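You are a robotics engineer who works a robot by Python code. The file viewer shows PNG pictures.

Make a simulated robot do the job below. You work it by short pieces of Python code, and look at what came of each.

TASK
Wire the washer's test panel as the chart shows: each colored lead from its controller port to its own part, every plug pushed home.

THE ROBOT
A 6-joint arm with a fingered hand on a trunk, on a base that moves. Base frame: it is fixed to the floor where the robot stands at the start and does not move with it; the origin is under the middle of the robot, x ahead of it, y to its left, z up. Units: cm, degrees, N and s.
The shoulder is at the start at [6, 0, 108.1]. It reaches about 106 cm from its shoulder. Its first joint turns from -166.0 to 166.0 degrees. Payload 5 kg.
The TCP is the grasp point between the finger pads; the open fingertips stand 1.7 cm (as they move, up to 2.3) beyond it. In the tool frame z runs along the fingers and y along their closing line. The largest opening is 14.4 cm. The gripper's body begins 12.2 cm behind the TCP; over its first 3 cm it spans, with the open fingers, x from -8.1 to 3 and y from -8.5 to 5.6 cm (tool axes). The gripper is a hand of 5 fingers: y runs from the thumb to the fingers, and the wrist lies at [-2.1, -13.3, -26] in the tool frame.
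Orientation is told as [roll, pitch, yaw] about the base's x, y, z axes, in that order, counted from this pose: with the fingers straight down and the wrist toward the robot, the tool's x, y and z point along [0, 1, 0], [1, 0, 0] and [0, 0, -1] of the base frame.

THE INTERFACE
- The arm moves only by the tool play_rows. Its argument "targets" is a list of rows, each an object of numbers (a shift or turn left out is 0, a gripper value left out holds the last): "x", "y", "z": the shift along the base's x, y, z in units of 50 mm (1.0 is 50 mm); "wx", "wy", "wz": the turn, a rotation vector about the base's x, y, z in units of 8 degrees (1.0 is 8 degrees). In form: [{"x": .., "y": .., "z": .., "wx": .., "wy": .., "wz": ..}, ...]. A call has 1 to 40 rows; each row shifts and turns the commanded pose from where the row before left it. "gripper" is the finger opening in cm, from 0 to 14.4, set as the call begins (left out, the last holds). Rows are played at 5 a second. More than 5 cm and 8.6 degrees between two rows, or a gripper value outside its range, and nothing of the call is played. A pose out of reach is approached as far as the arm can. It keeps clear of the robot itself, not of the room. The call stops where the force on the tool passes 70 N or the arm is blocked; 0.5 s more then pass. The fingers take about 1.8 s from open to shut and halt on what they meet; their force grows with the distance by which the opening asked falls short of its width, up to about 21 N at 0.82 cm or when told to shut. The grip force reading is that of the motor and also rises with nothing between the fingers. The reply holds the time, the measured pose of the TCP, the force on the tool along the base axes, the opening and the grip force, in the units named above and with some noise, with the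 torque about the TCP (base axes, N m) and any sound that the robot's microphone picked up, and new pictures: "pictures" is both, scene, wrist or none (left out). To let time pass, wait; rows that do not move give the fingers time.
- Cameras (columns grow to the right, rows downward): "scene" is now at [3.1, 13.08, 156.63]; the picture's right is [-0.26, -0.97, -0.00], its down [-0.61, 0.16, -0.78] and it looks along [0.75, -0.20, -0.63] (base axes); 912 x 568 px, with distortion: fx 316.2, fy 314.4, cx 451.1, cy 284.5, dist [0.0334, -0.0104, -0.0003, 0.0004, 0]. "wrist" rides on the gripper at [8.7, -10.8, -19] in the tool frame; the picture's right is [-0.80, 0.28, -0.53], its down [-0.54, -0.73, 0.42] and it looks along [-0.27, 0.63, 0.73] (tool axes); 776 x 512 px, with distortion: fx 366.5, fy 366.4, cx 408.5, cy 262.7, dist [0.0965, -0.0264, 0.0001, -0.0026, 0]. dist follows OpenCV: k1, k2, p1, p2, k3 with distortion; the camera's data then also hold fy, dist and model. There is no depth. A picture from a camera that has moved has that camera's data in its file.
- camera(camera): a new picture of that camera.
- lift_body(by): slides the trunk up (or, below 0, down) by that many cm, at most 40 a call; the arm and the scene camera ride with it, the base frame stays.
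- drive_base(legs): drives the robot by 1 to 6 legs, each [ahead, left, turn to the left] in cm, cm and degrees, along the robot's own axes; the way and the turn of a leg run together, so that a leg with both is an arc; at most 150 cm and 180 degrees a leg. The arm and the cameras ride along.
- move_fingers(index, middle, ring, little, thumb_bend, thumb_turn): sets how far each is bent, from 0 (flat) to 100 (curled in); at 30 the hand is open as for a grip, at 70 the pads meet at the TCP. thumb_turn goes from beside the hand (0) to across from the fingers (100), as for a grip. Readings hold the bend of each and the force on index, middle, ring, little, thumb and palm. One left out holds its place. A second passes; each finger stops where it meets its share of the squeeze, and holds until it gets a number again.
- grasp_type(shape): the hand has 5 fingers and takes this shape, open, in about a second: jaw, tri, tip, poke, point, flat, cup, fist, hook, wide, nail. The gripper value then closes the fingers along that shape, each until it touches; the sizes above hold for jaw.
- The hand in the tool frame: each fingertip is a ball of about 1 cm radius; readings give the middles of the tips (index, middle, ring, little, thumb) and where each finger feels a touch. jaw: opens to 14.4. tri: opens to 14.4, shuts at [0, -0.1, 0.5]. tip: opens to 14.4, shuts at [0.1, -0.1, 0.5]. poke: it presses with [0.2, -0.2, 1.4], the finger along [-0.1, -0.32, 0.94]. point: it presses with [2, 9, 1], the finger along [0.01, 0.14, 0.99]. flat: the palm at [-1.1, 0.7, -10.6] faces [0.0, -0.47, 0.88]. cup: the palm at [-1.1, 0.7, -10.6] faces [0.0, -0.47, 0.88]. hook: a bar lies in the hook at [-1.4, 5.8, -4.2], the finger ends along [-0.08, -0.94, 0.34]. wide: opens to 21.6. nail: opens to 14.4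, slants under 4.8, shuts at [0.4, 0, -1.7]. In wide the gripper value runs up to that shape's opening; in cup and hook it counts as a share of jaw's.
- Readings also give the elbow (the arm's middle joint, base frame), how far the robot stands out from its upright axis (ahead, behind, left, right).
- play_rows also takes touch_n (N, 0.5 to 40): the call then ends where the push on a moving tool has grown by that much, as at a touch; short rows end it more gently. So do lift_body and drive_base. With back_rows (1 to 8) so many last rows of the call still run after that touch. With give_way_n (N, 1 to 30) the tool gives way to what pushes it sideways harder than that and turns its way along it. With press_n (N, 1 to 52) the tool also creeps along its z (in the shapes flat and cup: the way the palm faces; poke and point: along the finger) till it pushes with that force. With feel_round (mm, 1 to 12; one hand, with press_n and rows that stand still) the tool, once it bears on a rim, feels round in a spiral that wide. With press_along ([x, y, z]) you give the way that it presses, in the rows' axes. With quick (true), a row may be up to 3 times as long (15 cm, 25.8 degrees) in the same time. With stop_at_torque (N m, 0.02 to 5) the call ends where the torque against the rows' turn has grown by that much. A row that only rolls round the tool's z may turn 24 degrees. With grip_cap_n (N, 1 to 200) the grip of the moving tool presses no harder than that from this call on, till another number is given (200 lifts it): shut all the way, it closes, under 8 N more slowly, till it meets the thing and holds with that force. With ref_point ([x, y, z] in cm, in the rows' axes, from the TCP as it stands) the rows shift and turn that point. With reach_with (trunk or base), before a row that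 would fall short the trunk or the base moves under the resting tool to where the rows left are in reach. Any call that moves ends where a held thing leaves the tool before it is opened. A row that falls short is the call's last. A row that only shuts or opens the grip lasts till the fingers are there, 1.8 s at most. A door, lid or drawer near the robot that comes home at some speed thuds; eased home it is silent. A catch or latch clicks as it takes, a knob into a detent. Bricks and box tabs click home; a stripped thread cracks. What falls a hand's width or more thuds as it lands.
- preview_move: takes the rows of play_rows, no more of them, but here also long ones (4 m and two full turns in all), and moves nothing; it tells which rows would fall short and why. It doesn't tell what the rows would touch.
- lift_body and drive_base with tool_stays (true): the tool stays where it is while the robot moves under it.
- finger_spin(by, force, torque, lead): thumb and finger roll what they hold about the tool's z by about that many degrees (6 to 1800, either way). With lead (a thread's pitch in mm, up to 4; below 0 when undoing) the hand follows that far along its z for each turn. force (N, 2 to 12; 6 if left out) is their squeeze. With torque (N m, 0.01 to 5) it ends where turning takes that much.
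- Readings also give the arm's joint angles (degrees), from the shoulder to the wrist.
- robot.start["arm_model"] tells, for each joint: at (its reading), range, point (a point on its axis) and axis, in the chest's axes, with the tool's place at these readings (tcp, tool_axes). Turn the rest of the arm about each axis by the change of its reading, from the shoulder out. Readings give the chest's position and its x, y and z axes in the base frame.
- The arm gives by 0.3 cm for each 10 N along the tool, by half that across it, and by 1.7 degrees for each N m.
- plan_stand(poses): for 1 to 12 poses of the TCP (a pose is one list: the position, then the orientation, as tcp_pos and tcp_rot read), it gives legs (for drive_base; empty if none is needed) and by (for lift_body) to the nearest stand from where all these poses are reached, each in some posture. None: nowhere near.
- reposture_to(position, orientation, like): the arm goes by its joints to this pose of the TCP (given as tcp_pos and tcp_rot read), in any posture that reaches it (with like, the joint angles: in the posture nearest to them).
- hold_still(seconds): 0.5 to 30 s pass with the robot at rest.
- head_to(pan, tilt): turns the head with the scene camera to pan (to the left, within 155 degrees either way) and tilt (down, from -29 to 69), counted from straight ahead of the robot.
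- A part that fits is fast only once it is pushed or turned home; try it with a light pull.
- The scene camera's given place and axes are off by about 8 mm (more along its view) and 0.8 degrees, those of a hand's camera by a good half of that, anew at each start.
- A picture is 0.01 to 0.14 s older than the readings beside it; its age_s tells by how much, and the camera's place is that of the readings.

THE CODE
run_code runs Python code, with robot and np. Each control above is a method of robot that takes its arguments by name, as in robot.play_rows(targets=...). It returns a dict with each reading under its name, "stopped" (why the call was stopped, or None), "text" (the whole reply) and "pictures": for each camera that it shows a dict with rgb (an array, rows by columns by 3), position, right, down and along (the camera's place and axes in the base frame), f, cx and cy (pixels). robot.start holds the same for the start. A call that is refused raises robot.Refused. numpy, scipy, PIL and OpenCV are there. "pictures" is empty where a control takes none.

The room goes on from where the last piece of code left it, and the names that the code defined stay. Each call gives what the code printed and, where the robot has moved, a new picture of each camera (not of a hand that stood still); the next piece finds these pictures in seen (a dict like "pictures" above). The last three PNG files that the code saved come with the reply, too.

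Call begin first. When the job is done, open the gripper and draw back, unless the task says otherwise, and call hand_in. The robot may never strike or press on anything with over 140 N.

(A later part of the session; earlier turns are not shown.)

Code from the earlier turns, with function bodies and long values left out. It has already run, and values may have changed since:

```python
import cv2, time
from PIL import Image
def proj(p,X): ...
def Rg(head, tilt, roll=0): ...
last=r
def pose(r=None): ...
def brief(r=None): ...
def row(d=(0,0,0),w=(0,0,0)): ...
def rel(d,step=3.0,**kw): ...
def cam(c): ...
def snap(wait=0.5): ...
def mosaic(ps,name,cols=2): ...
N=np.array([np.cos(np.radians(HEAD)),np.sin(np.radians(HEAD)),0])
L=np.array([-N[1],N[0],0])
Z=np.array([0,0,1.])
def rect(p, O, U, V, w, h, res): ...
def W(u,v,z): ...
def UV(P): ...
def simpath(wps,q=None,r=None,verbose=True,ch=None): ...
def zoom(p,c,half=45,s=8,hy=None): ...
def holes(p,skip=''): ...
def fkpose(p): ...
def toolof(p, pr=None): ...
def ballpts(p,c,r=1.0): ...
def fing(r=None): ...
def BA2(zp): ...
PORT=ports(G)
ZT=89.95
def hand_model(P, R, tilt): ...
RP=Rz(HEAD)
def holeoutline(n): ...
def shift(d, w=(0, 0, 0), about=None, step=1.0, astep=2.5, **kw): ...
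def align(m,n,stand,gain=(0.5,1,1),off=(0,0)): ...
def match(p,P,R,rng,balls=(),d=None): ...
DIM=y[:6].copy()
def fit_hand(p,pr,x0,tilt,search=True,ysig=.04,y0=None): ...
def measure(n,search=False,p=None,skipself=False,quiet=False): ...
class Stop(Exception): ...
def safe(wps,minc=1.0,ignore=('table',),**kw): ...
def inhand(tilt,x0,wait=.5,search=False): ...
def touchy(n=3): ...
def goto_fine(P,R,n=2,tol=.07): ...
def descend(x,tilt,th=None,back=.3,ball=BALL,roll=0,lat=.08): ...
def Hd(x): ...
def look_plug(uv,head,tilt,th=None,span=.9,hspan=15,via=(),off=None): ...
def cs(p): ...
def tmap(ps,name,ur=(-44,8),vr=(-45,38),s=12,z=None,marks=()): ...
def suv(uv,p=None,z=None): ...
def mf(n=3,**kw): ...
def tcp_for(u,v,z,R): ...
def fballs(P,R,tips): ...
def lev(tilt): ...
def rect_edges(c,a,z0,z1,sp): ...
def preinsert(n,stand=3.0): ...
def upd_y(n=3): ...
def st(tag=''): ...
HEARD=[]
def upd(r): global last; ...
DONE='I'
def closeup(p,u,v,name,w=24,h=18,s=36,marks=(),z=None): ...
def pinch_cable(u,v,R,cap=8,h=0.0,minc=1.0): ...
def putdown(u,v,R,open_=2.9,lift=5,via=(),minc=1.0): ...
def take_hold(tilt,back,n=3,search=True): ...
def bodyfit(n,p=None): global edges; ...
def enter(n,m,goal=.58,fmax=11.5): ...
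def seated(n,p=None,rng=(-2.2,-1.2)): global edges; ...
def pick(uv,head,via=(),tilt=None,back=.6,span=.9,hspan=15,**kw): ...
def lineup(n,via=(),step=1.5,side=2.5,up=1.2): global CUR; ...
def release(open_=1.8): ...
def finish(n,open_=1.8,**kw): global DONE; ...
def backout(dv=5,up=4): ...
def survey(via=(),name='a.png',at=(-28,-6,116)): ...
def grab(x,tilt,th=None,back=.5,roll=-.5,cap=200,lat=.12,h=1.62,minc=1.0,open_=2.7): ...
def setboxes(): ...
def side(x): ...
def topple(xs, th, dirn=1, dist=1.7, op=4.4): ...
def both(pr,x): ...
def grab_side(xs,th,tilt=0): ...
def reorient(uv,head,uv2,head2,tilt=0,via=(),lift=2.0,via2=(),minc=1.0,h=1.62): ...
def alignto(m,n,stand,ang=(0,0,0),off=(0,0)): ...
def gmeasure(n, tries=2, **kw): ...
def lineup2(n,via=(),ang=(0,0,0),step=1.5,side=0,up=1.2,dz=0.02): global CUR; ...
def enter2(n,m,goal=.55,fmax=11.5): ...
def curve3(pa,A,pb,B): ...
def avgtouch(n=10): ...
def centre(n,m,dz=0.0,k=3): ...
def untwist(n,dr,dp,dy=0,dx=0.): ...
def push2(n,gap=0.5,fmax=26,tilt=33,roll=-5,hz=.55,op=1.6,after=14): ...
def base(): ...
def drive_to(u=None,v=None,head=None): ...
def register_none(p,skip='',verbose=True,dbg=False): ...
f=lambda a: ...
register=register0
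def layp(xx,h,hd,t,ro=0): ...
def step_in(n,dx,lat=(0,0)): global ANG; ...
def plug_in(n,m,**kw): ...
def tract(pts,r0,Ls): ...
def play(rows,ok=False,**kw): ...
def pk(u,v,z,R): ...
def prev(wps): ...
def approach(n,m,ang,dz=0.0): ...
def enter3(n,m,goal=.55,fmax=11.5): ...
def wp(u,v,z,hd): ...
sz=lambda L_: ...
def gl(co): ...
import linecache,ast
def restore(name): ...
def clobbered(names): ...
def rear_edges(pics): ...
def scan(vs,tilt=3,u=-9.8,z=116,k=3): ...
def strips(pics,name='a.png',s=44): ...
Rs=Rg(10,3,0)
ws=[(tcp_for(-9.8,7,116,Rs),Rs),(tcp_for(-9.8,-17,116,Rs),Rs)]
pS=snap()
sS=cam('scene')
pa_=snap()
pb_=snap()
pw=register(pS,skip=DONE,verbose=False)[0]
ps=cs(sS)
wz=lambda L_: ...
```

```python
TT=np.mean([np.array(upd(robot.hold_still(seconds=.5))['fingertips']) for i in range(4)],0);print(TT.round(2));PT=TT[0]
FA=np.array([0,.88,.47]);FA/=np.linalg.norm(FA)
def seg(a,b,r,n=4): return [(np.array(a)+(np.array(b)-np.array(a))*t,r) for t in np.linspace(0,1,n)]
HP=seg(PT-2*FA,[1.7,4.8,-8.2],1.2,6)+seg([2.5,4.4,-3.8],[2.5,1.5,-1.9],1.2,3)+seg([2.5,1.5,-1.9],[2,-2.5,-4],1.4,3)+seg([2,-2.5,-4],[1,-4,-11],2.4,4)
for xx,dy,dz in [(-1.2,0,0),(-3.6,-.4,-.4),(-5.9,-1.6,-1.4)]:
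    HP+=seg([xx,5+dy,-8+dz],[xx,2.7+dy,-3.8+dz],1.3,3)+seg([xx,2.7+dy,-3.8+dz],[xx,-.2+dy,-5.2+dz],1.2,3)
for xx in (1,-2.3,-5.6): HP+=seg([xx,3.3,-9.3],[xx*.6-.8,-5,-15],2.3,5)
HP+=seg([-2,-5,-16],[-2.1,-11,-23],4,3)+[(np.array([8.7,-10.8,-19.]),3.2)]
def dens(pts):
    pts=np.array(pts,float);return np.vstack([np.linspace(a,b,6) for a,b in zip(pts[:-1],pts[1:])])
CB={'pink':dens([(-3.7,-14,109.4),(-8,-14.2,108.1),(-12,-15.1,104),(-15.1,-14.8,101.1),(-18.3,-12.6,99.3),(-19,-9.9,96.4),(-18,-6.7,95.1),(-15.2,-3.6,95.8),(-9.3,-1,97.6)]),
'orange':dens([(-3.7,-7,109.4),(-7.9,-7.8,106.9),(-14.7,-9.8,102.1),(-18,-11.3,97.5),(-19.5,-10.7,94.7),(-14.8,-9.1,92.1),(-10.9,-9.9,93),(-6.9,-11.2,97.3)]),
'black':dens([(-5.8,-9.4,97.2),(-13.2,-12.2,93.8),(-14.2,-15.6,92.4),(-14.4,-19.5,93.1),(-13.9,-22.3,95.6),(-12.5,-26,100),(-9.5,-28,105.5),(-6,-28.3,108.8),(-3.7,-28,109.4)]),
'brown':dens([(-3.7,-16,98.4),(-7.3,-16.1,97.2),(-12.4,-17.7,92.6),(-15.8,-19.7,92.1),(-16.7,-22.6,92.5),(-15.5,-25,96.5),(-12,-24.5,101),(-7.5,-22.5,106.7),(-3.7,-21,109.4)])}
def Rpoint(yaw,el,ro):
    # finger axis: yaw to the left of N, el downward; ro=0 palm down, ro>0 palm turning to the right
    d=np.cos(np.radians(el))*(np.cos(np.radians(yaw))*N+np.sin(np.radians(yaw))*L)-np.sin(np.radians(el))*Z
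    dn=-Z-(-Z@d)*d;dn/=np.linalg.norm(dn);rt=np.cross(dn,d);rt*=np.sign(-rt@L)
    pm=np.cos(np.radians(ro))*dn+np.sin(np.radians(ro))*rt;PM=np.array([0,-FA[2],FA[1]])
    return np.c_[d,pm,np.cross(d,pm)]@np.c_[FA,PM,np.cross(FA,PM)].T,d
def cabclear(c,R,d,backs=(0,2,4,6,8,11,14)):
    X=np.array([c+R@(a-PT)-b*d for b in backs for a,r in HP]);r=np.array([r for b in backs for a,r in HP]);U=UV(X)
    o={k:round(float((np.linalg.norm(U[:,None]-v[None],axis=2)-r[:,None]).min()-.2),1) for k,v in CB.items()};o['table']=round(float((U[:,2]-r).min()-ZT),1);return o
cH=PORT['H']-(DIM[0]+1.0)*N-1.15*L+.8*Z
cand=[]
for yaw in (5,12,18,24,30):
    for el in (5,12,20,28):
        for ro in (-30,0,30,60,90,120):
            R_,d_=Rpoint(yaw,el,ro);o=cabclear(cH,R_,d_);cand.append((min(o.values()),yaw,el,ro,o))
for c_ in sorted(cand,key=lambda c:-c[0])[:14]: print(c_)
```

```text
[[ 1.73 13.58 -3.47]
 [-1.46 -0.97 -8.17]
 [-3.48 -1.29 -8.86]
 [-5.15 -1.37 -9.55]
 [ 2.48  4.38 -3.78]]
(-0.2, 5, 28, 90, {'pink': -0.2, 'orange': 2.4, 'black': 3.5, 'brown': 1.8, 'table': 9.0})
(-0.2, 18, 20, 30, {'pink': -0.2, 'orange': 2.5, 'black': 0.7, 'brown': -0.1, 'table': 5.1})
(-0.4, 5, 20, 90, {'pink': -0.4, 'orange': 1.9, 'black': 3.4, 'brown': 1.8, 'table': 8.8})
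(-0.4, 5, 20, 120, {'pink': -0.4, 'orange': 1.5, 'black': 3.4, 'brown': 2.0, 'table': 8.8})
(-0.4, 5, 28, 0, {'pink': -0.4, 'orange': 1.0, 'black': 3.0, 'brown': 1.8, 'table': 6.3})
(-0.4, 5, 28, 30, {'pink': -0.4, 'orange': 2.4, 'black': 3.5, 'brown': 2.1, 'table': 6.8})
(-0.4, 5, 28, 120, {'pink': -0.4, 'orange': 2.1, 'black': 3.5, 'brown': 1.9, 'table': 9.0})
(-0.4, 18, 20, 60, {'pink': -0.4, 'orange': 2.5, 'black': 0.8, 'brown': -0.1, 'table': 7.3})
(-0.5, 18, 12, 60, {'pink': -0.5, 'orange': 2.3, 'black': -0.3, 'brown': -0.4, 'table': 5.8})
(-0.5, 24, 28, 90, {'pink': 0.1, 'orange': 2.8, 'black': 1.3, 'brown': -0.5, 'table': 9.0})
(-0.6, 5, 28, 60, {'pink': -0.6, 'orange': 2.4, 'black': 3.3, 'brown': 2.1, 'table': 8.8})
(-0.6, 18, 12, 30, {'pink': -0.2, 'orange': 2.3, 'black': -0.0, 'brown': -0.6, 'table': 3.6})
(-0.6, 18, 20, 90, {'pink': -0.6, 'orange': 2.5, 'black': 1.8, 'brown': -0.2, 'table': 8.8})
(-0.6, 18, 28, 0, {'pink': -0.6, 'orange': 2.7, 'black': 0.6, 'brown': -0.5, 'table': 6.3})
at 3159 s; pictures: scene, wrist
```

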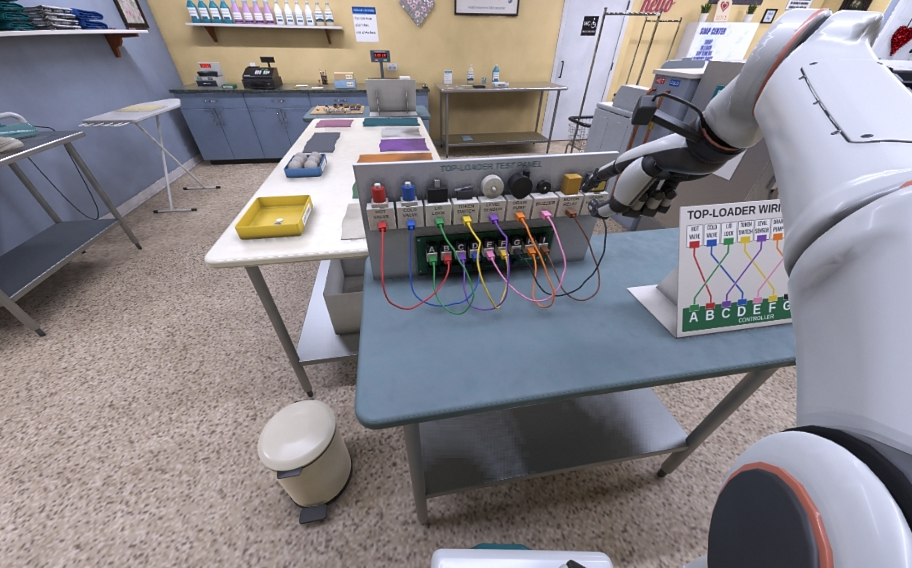

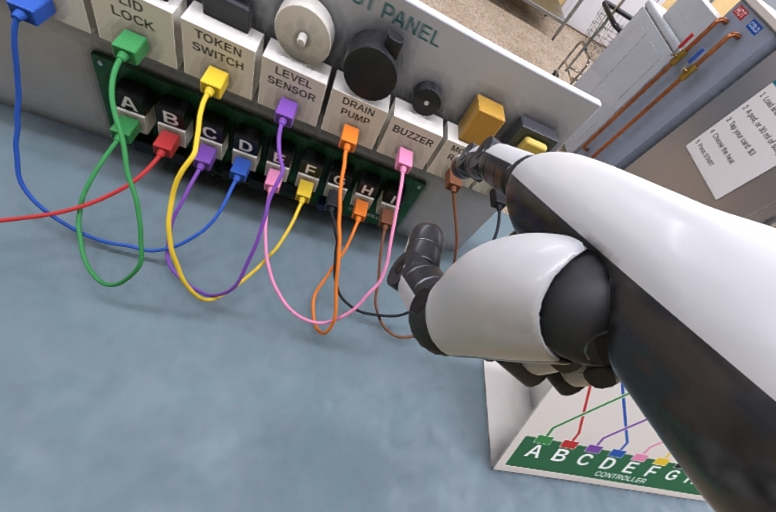

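```python
for yaw,el,ro in [(20,20,30),(22,20,45),(20,20,60),(22,24,20)]:
    R_,d_=Rpoint(yaw,el,ro);T_=lambda b:(cH-b*d_-R_@PT,R_)
    ws=[(T_(24)[0]+6*Z,R_),T_(20),T_(10),T_(0)]
    print(yaw,el,ro,cabclear(cH,R_,d_,backs=np.arange(0,20,1.)));simpath(ws);prev(ws)
```

```text
20 20 30 {'pink': 0.1, 'orange': 2.5, 'black': 0.5, 'brown': -0.5, 'table': 5.1}
  sim [-34.27 -30.89 110.09] [  52.   -2.   97.   24.   83. -140.] err 0.00 jump 9 {}
  sim [-30.74 -29.61 102.72] [  48.   -1.  105.   32.   70. -140.] err 0.00 jump 9 {}
  sim [-21.91 -26.39  99.3 ] [  36.    5.  103.   36.   57. -132.] err 0.00 jump 9 {}
  sim [-13.08 -23.18  95.88] [  27.   13.   98.   39.   46. -124.] err 0.00 jump 9 {}
Traceback (most recent call last):
  File "code275", line 4, in <module>
    print(yaw,el,ro,cabclear(cH,R_,d_,backs=np.arange(0,20,1.)));simpath(ws);prev(ws)
                                                                             ~~~~^^^^
  File "code202", line 2, in prev
    rows=rows_for(wps,6,10);r=robot.preview_move(targets=rows[:40]);t=r['text'].split('\n')[0];print(' preview',len(rows),t[:200]);return 'every row' in t
  File "code6", line 24, in rows_for
    rows+=seg(P,R,P1,R1,step,astep);P,R=P1,R1
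          ~~~^^^^^^^^^^^^^^^^^^^^^^
TypeError: seg() takes from 3 to 4 positional arguments but 6 were given
at 3159 s; pictures: none, as the robot has not moved
```

```python
def defs_of(name):
    o=[]
    for fn in sorted([k for k in linecache.cache if k.startswith('code') and k[4:].isdigit()],key=lambda k:int(k[4:])):
        try: t=ast.parse(''.join(linecache.getlines(fn)))
        except Exception: continue
        o+=[(fn,nd) for nd in t.body if isinstance(nd,ast.FunctionDef) and nd.name==name]
    return o
ds_=defs_of('seg'); print([f for f,_ in ds_]); fn_,nd_=ds_[-2]; exec(compile(ast.Module([nd_],[]),fn_,'exec'),globals())
print(clobbered(['dens','FA','PT','TT','HP','CB','cH','scan','strips','wp','cand','el','yaw','ro','o','xx','dy','dz','Rs','ws','T_','R_','d_','c_','restore','gl','pa_','pb_']))
for yaw,el,ro in [(20,20,30),(22,20,45),(20,20,60),(22,24,20)]:
    R_,d_=Rpoint(yaw,el,ro);T_=lambda b:(cH-b*d_-R_@PT,R_)
    ws=[(T_(24)[0]+6*Z,R_),T_(20),T_(10),T_(0)]
    print(yaw,el,ro,cabclear(cH,R_,d_,backs=np.arange(0,20,1.)));simpath(ws);prev(ws)
```

```text
['code6', 'code274']
{'gl': ['gl', 'f_', 'clobbered'], 'FA': ['Rpoint'], 'CB': ['cabclear'], 'HP': ['cabclear'], 'PT': ['cabclear', 'T_'], 'd_': ['T_'], 'R_': ['T_'], 'cH': ['T_']}
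20 20 30 {'pink': 0.1, 'orange': 2.5, 'black': 0.5, 'brown': -0.5, 'table': 5.1}
  sim [-34.27 -30.89 110.09] [  52.   -2.   97.   24.   83. -140.] err 0.00 jump 9 {}
  sim [-30.74 -29.61 102.72] [  48.   -1.  105.   32.   70. -140.] err 0.00 jump 9 {}
  sim [-21.91 -26.39  99.3 ] [  36.    5.  103.   36.   57. -132.] err 0.00 jump 9 {}
  sim [-13.08 -23.18  95.88] [  27.   13.   98.   39.   46. -124.] err 0.00 jump 9 {}
 preview 12 every row is in reach
22 20 45 {'pink': 0.2, 'orange': 2.6, 'black': 0.2, 'brown': -1.0, 'table': 6.1}
  sim [-32.41 -33.27 111.84] [  53.   -3.   98.   30.   78. -155.] err 0.00 jump 9 {}
  sim [-28.92 -31.86 104.47] [  48.   -1.  106.   38.   66. -157.] err 0.00 jump 9 {'chart': (2.8, 'h2')}
  sim [-20.21 -28.34 101.05] [  36.    4.  105.   44.   52. -149.] err 0.00 jump 9 {'chart': (2.6, 'h2')}
  sim [-11.5  -24.82  97.63] [  26.   12.  100.   48.   41. -143.] err 0.00 jump 9 {}
 preview 14 every row is in reach
20 20 60 {'pink': -0.1, 'orange': 2.5, 'black': 0.5, 'brown': -0.4, 'table': 7.3}
  sim [-31.98 -33.07 113.94] [  52.   -9.  105.   39.   70. -168.] err 0.00 jump 9 {}
  sim [-28.45 -31.78 106.57] [  47.   -7.  113.   48.   58. -172.] err 0.00 jump 9 {'chart': (3.3, 'h2')}
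  sim [-19.62 -28.57 103.15] [  35.   -1.  111.   55.   43. -167.] err 0.00 jump 9 {'chart': (2.9, 'h2')}
  sim [-10.79 -25.36  99.73] [  24.    8.  106.   62.   31. -163.] err 0.00 jump 9 {'plug8': (4.6, 'h9')}
 preview 15 every row is in reach
22 24 20 {'pink': 0.2, 'orange': 2.7, 'black': -0.0, 'brown': -0.5, 'table': 5.6}
  sim [-34.11 -30.67 111.62] [  50.    4.   85.   13.   93. -130.] err 0.00 jump 9 {}
  sim [-30.73 -29.3  103.99] [  46.    4.   95.   20.   79. -128.] err 0.00 jump 9 {}
  sim [-22.26 -25.88  99.92] [  36.    9.   95.   24.   67. -119.] err 0.00 jump 9 {}
  sim [-13.79 -22.46  95.86] [  27.   17.   90.   27.   57. -111.] err 0.00 jump 9 {}
 preview 12 every row is in reach
at 3159 s; pictures: scene, wrist
```

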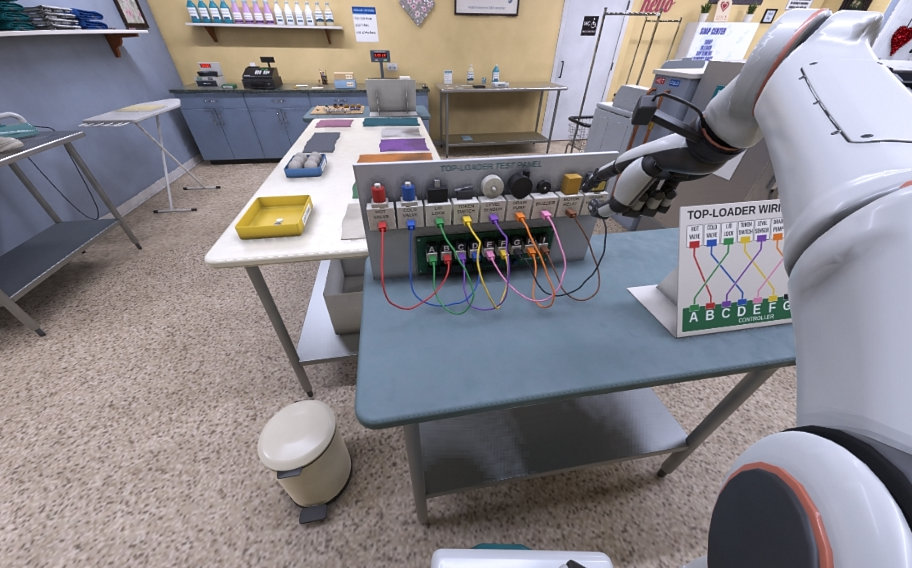

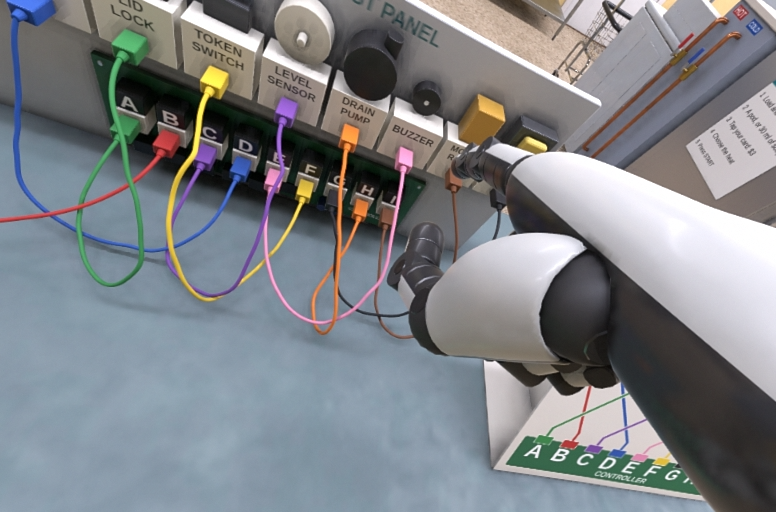

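```python
RH,dH=Rpoint(20,20,30)
def TH(b,c=None): return ((cH if c is None else c)-b*dH-RH@PT,RH)
safe([(W(-34,-20,116),None),(TH(24)[0]+6*Z,RH),TH(21)],step=2,astep=4,touch_n=None) if False else safe([(W(-34,-20,116),None),(TH(24)[0]+6*Z,RH),TH(21)],step=2,astep=4)
r=safe([TH(14)],step=.7,touch_n=2);brief();fing();p=snap()
pr_,dv_=register(p,skip=DONE,verbose=False);Pc,Rc2=toolof(p,pr_);print(dv_,'ball',UV(Pc+Rc2@PT),'want',UV(cH-14*dH))
```

```text
t 3168.2 P [70.99, -22.9, 100.8] rot [-28.2, -4.7, 44.0] F [0.5, 0.4, -0.8] w 7.79 gf 0.0 q [40.6, 2.0, 0.0, 104.8, 34.7, 61.9, -135.3] stop None {}
   ff [0.0, 0.0, 0.0, 0.0, 0.0, 0.0] touch None tips [1.73, 13.58, -3.47] [2.48, 4.38, -3.78]
[-0.01 -0.06 -0.05 -0.15  0.01 -0.01] ball [-16.37 -17.59 103.92] want [-16.08 -17.64 104.02]
at 3169 s; pictures: scene, wrist
```

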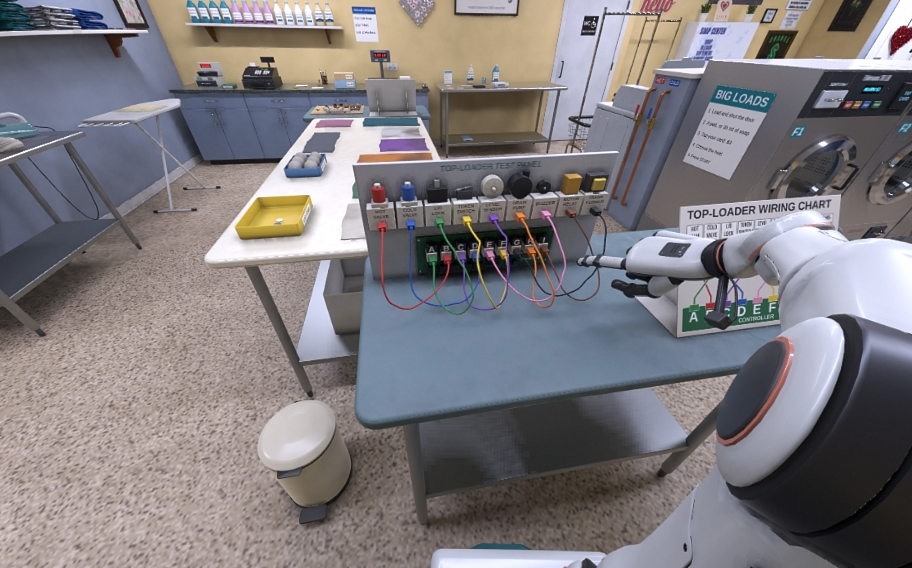

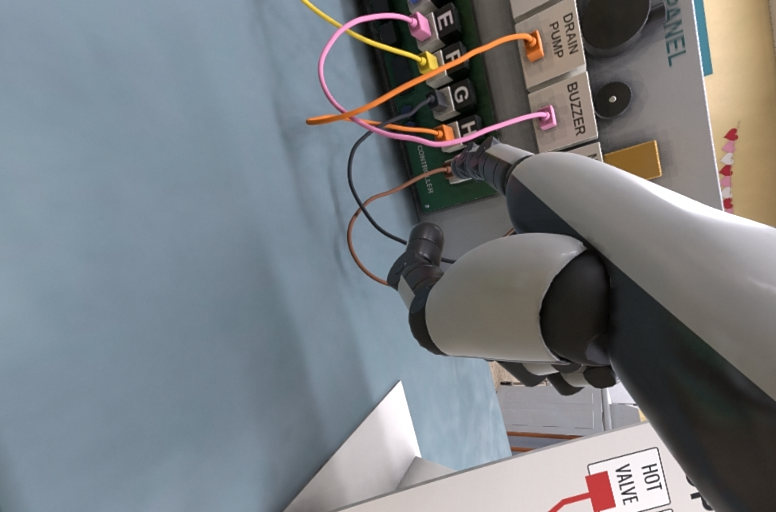

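```python
def ball():
    p=snap();pr,dv=register(p,skip=DONE,verbose=False);Pc,Rc=toolof(p,pr);return Pc+Rc@p['tips'][0],p,pr
r=rel(6*dH,step=.4,touch_n=2);brief();fing();b1,p1,_=ball();s1=cam('scene')
if not r['stopped'] or np.linalg.norm(mf())<1.2:
    r=rel(cH-3*dH-b1,step=.4,touch_n=2);brief();fing()
b2,p2,pr2=ball();print(UV(b1),UV(b2),UV(cH));s2=cam('scene')
mosaic([cv2.resize(q_['rgb'][195:345,480:680],(800,600),interpolation=cv2.INTER_CUBIC) for q_ in (s1,s2)],'a.png',2)
```

```text
t 3172.3 P [76.07, -19.99, 98.54] rot [-28.3, -4.7, 44.0] F [0.0, 0.0, -0.2] w 7.79 gf 0.0 q [34.1, 6.2, 0.0, 102.9, 37.2, 54.4, -130.3] stop None {}
   ff [0.0, 0.0, 0.1, 0.1, 0.0, 0.1] touch None tips [1.73, 13.58, -3.47] [2.48, 4.38, -3.78]
t 3176.1 P [80.29, -17.6, 97.11] rot [-28.1, -4.9, 44.0] F [0.2, 0.0, -0.4] w 7.79 gf 0.1 q [29.2, 10.5, 0.0, 99.9, 38.6, 49.2, -126.2] stop None {}
   ff [0.1, 0.1, 0.0, 0.0, 0.1, 0.0] touch None tips [1.73, 13.58, -3.47] [2.48, 4.38, -3.78]
[-10.97 -15.63 101.86] [ -6.28 -14.11 100.39] [ -3.72 -13.14  99.23]
at 3177 s; pictures: scene, wrist, a.png
```

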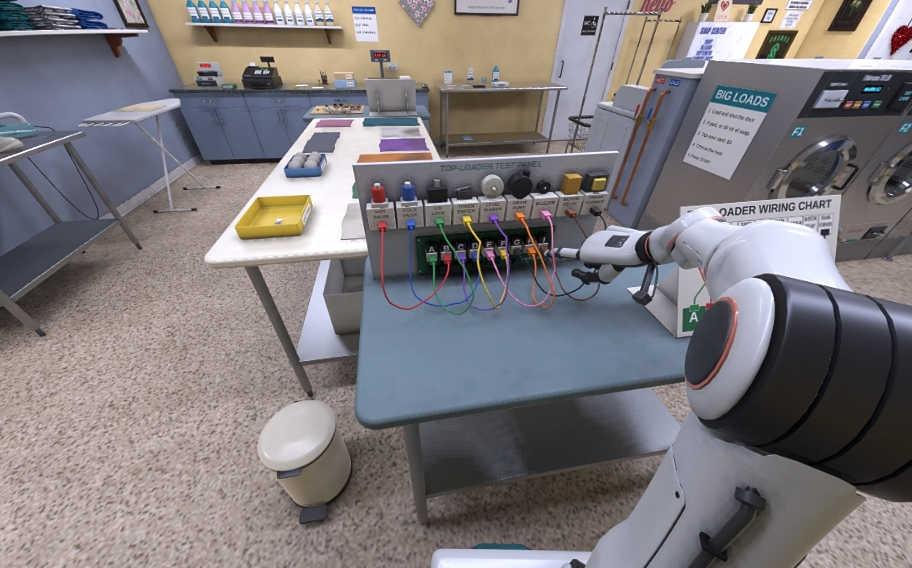

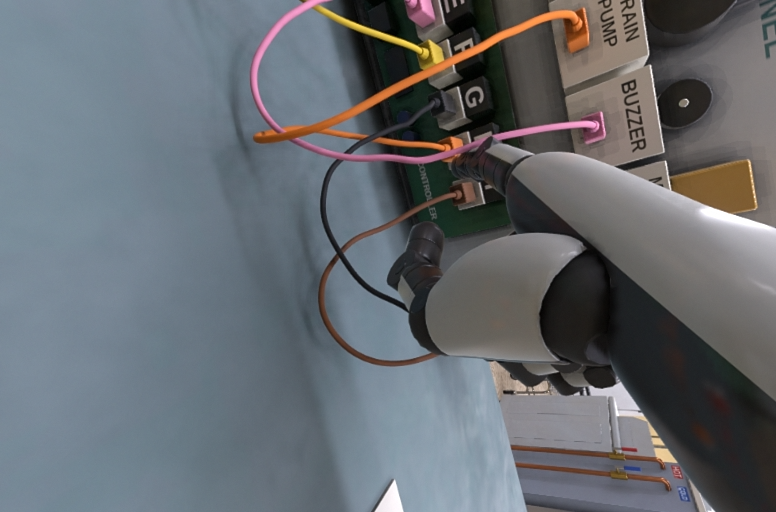

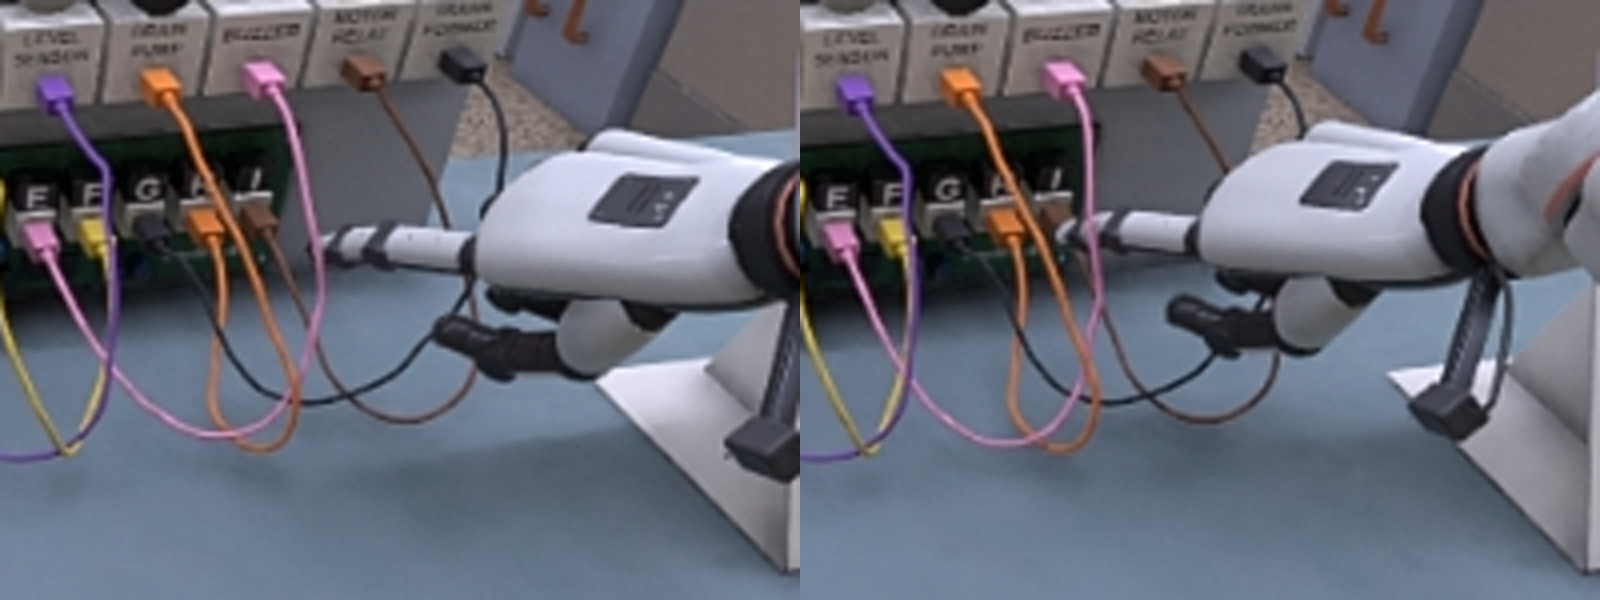

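```python
tgt_=cH-.8*N-.05*Z
r=rel(tgt_-b2,step=.25,touch_n=2);print(mf(),r['stopped']);b3,p3,pr3=ball();print(UV(b3))
if np.abs(b3-tgt_).max()>.08 and not r['stopped']:
    rel(tgt_-b3,step=.2);b3,p3,pr3=ball();print(UV(b3))
r=rel(1.2*N,step=.08,touch_n=2.5);F=RP.T@mf();b4,p4,pr4=ball();print(UV(b4),F.round(1));fing();s3=cam('scene')
mosaic([zoom(p3,(462,160),45,6),zoom(p4,(462,160),45,6),cv2.resize(s3['rgb'][225:285,510:570],(540,540),interpolation=cv2.INTER_CUBIC)],'a.png',3)
```

```text
[ 0.03 -0.31  0.03] None
[ -4.35 -13.1   99.13]
[ -4.87 -13.16  99.07]
[ -3.96 -13.28  99.11] [-1.8 -0.7  0.3]
   ff [1.9, 0.0, 0.0, 0.1, 0.1, 0.0] touch [[2.19, 14.57, -3.1], None, None, None, None] tips [1.76, 13.49, -3.33] [2.48, 4.38, -3.78]
at 3187 s; pictures: scene, wrist, a.png
```

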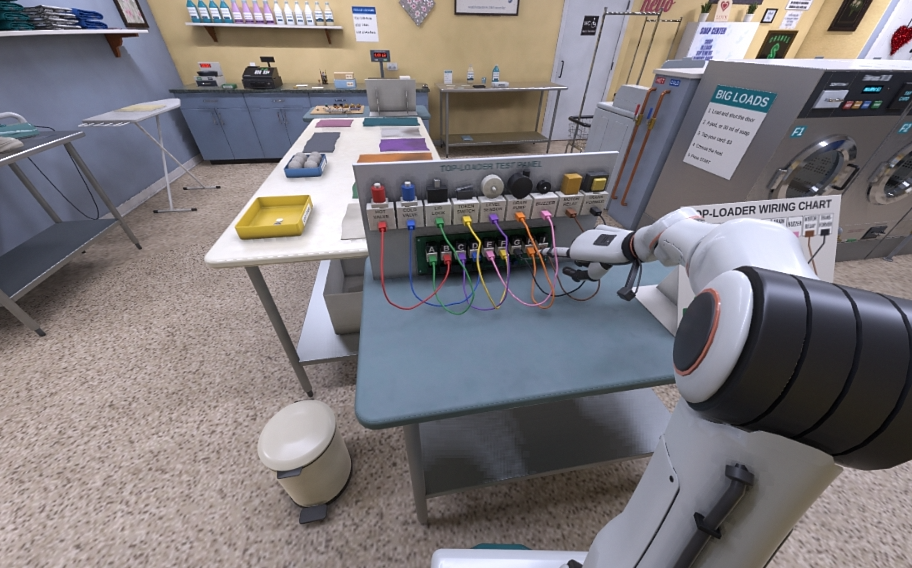

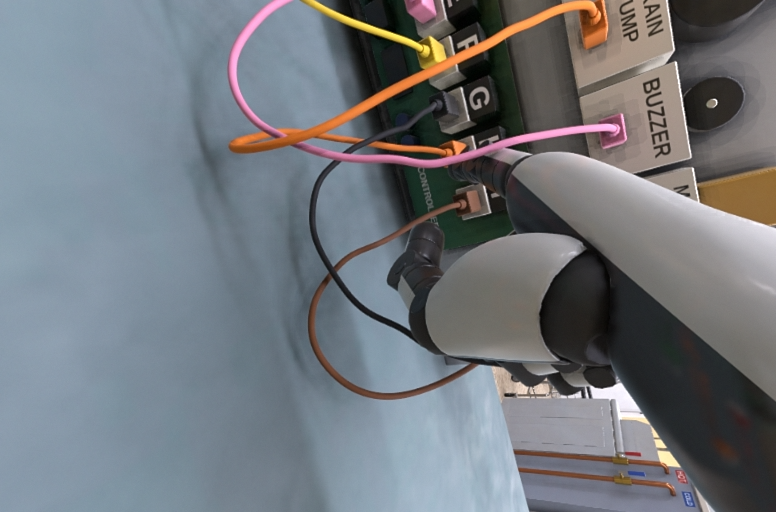

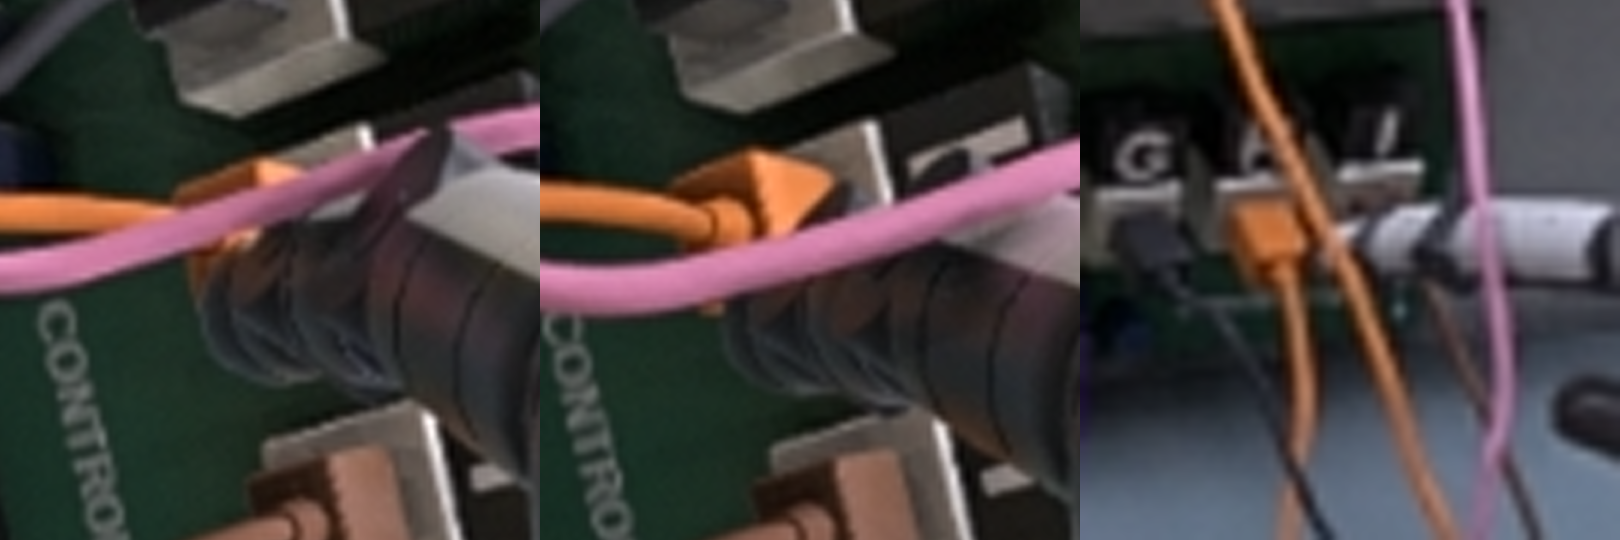

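```python
def cpt():
    T=[];
    for i in range(3):
        r=upd(robot.hold_still(seconds=.5))
        if r.get('touch') and r['touch'][0]: T.append(r['touch'][0])
    b,p,pr=ball();Pc,Rc=toolof(p,pr)
    return (RP.T@(Pc+Rc@np.mean(T,0)-PORT['H'])).round(2) if T else None,(RP.T@(b-PORT['H'])).round(2)
print('contact, ball',cpt())
u0=pose()[0]@N;h0=len(HEARD)
for i in range(8):
    play([row(.06*N+.012*L)]*2,ok=True);F=RP.T@mf(ok=True);print('%.2f'%(pose()[0]@N-u0),F.round(1),last['finger forces'][0],last['fingertips'][0],last['bend'][0])
    if F[0]<-7 or np.abs(F[1:]).max()>5: break
print('contact, ball',cpt())
```

```text
contact, ball (array([-3.14, -0.53,  0.44]), array([-3.71, -1.27,  0.72]))
0.13 [-1.  -0.8  1.3] 1.1 [1.54, 13.72, -3.61] 0.0
0.19 [-0.  -0.3  0.4] 0.7 [1.53, 14.15, -4.05] 0.0
0.39 [-1.2 -2.1  1.3] 1.8 [1.64, 13.93, -3.7] 0.0
0.41 [-0.7 -1.8  1. ] 3.1 [1.71, 13.83, -3.8] 0.0
0.56 [-0.4 -1.7  0.9] 1.6 [1.46, 13.63, -3.38] 1.0
0.66 [ 0.3 -0.8  1.3] 3.0 [1.8, 13.46, -3.33] 1.0
0.83 [ 0.  -0.8  1.7] 0.0 [1.41, 13.9, -3.9] 0.0
0.93 [-0.1 -0.5  1.5] 2.9 [1.82, 13.49, -3.3] 1.0
contact, ball (array([-2.35, -0.36,  0.32]), array([-2.24, -0.48,  1.45]))
at 3209 s; pictures: scene, wrist
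```

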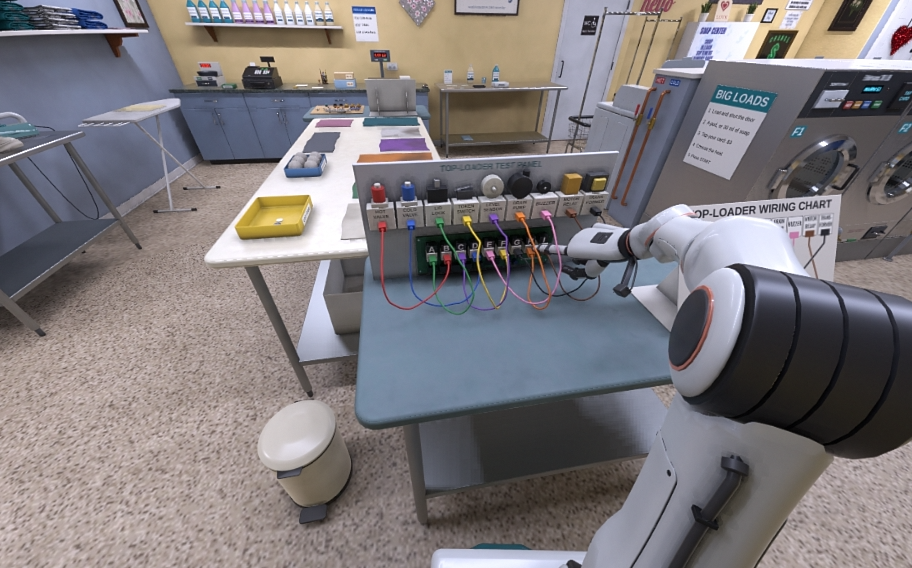

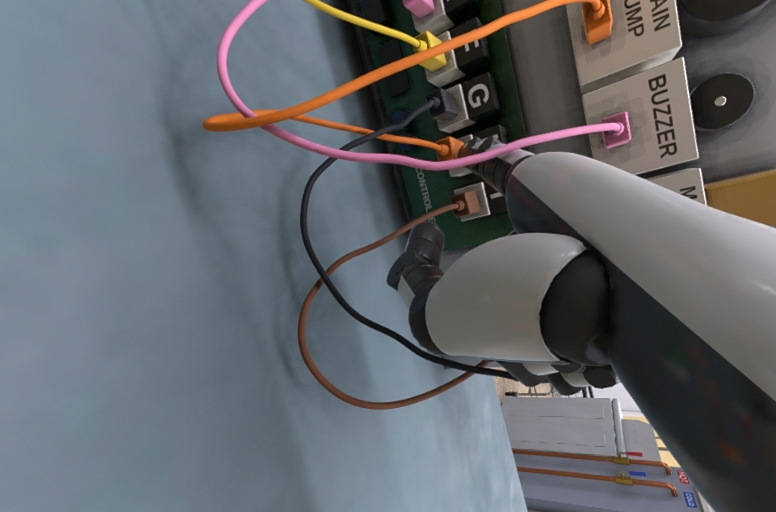

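```python
rel(-2.0*N+.3*Z,step=.25,touch_n=4);print(mf(),last['fingertips'][0],last['finger forces'])
def ballm(k=2):
    o=[]
    for i in range(k):
        p=snap();pr,dv=register(p,skip=DONE,verbose=False);Pc,Rc=toolof(p,pr);o.append(Pc+Rc@PT)
    return np.mean(o,0),p,pr
tgt_=PORT['H']-(DIM[0]+1.6)*N-.7*L+1.1*Z
for k_ in range(3):
    b3,p3,pr3=ballm();print(RP.T@(b3-PORT['H']))
    if np.abs(b3-tgt_).max()<.1: break
    rel((tgt_-b3)*.85,step=.2,touch_n=2)
im_=cv2.resize(p3['rgb'][120:200,420:500],(640,640),interpolation=cv2.INTER_CUBIC)
uv_=proj(pr3,b3)[0];cv2.circle(im_,tuple(((uv_-[420,120]+.5)*8).astype(int)),int(8*366/np.linalg.norm(b3-pr3['position'])),(0,255,255),1)
mosaic([im_],'a.png',1);fing()
```

```text
[ 0.02 -0.09 -0.23] [1.56, 13.55, -3.37] [0.0, 0.0, 0.1, 0.1, 0.1, 0.1]
[-4.92 -1.1   0.92]
[-4.23 -0.74  1.28]
[-4.48 -0.78  0.94]
   ff [0.1, 0.0, 0.0, 0.0, 0.0, 0.0] touch None tips [1.56, 13.59, -3.36] [2.48, 4.38, -3.78]
at 3218 s; pictures: scene, wrist, a.png
```

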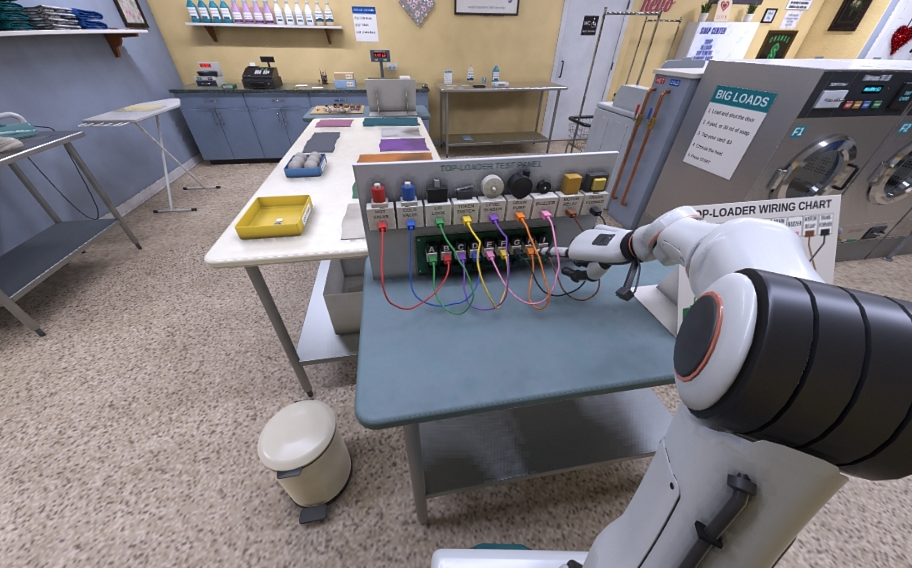

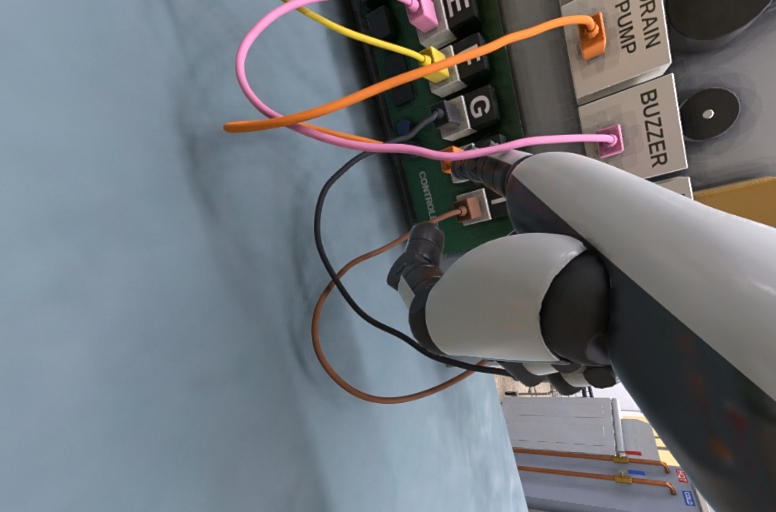

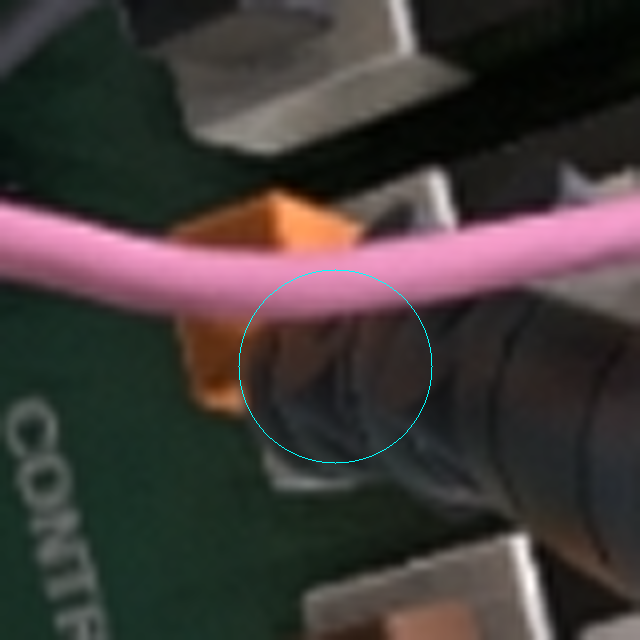

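```python
r=rel(1.0*N,step=.07,touch_n=2.0);F=RP.T@mf();print(F.round(1),last['finger forces'][0],last.get('touch'),last['fingertips'][0])
u0=pose()[0]@N;h0=len(HEARD);dp_=.94*N+.17*L-.3*Z
for i in range(10):
    play([row(.05*dp_)]*2,ok=True);F=RP.T@mf(ok=True);print('%.2f'%(pose()[0]@N-u0),F.round(1),last['finger forces'][0],last['fingertips'][0],(last.get('touch') or [None])[0],last['bend'][0])
    if F[0]<-15 or np.abs(F[1:]).max()>8 or (i>=3 and F[0]>-2.5): break
p4=snap();s3=cam('scene');print(HEARD[h0:])
mosaic([zoom(p4,(462,160),45,6),cv2.resize(s3['rgb'][225:285,510:570],(540,540),interpolation=cv2.INTER_CUBIC)],'a.png',2)
```

```text
[-0.1 -0.3  1.1] 0.9 [[2.15, 13.65, -2.72], None, None, None, None] [1.86, 13.7, -3.48]
0.26 [0.2 0.3 0.4] 1.6 [1.76, 13.59, -3.43] [2.12, 13.63, -2.69] 0.0
0.36 [0.4 0.7 1.3] 0.7 [1.72, 13.7, -3.45] [2.1, 13.68, -2.67] 0.0
0.38 [ 0.  -0.2  1. ] 0.1 [0.97, 13.32, -3.21] None 2.0
0.42 [0.2 0.  1.5] 0.0 [1.66, 14.09, -3.94] None 0.0
[]
at 3232 s; pictures: scene, wrist, a.png
```

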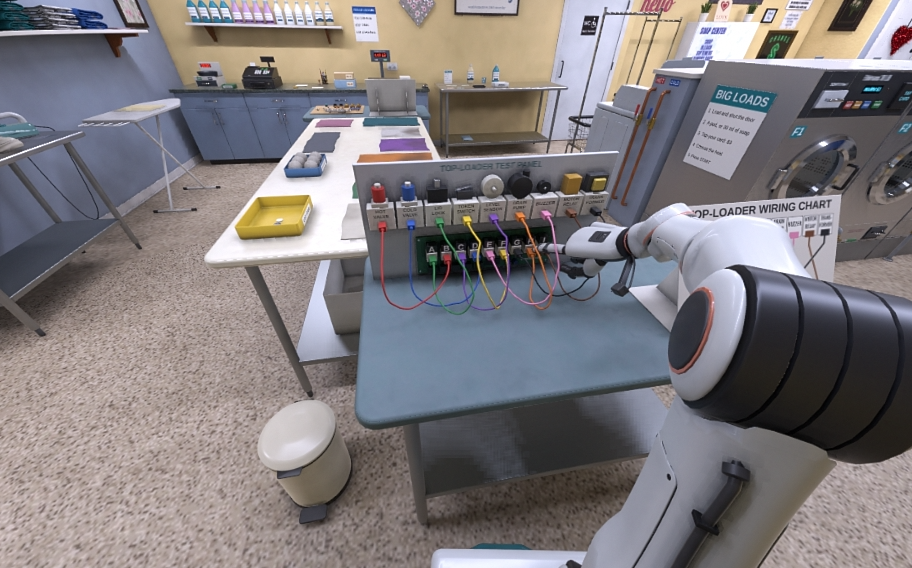

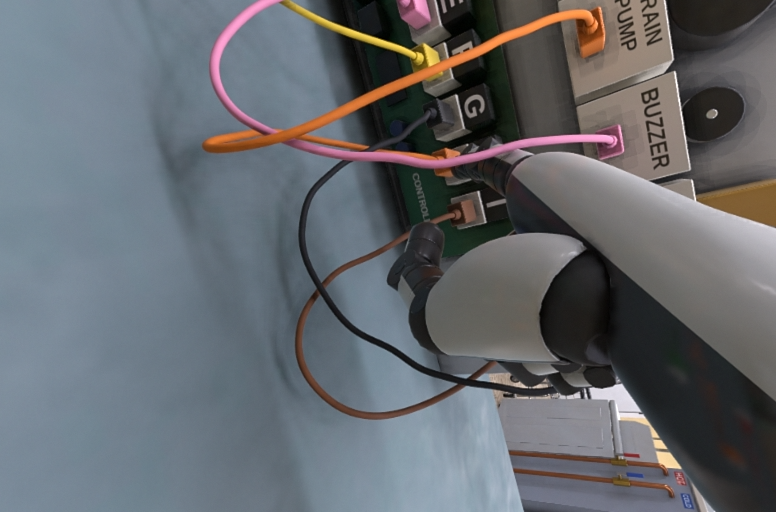

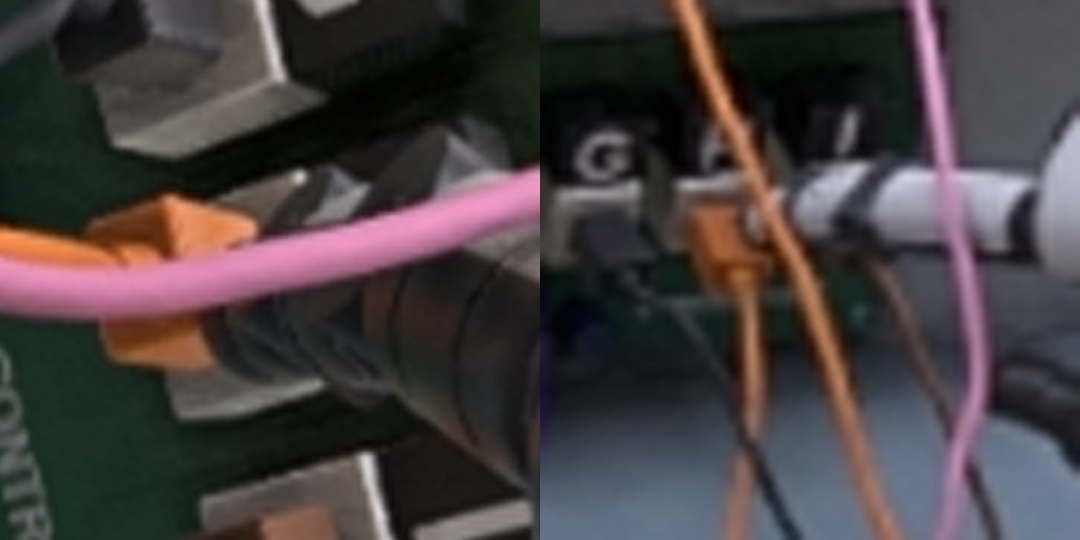

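```python
rel(-2.2*N+.2*Z,step=.25,touch_n=4);print(mf(),last['fingertips'][0])
def show(p,name='a.png',box=(400,60,520,240),s=6,pts=()):
    pr,dv=register(p,skip=DONE,verbose=False);x0,y0,x1,y1=box
    im=cv2.resize(p['rgb'][y0:y1,x0:x1],None,fx=s,fy=s,interpolation=cv2.INTER_CUBIC);f=lambda X:tuple(((proj(pr,X)[0]-[x0,y0]+.5)*s).round().astype(int))
    for n in 'FGHI':
        c=[PORT[n]-(DIM[0]+.05)*N+a*DIM[1]/2*L+b*DIM[2]/2*Z for a,b in [(1,1),(1,-1),(-1,-1),(-1,1)]]
        for i in range(4): cv2.line(im,f(c[i]),f(c[(i+1)%4]),(0,255,255),1)
        cv2.line(im,f(c[0]),f(c[0]+DIM[0]*N),(0,255,255),1)
    Pc,Rc=toolof(p,pr);b=Pc+Rc@PT;cv2.circle(im,f(b),int(s*366/np.linalg.norm(b-pr['position'])),(0,255,0),1)
    print('dv',dv,'ball',RP.T@(b-PORT['H']),'cam',UV(pr['position']));return im
p5=snap();mosaic([show(p3),show(p5)],'a.png',2)
```

```text
[-0.08 -0.26  0.3 ] [1.61, 13.73, -3.48]
dv [-0.13 -0.1  -0.1  -0.07  0.01 -0.02] ball [-4.48 -0.78  0.94] cam [-33.05 -15.86 108.02]
dv [-0.16 -0.09 -0.09 -0.05  0.01 -0.01] ball [-5.03 -0.5   1.18] cam [-33.62 -15.59 108.22]
at 3235 s; pictures: scene, wrist, a.png
```

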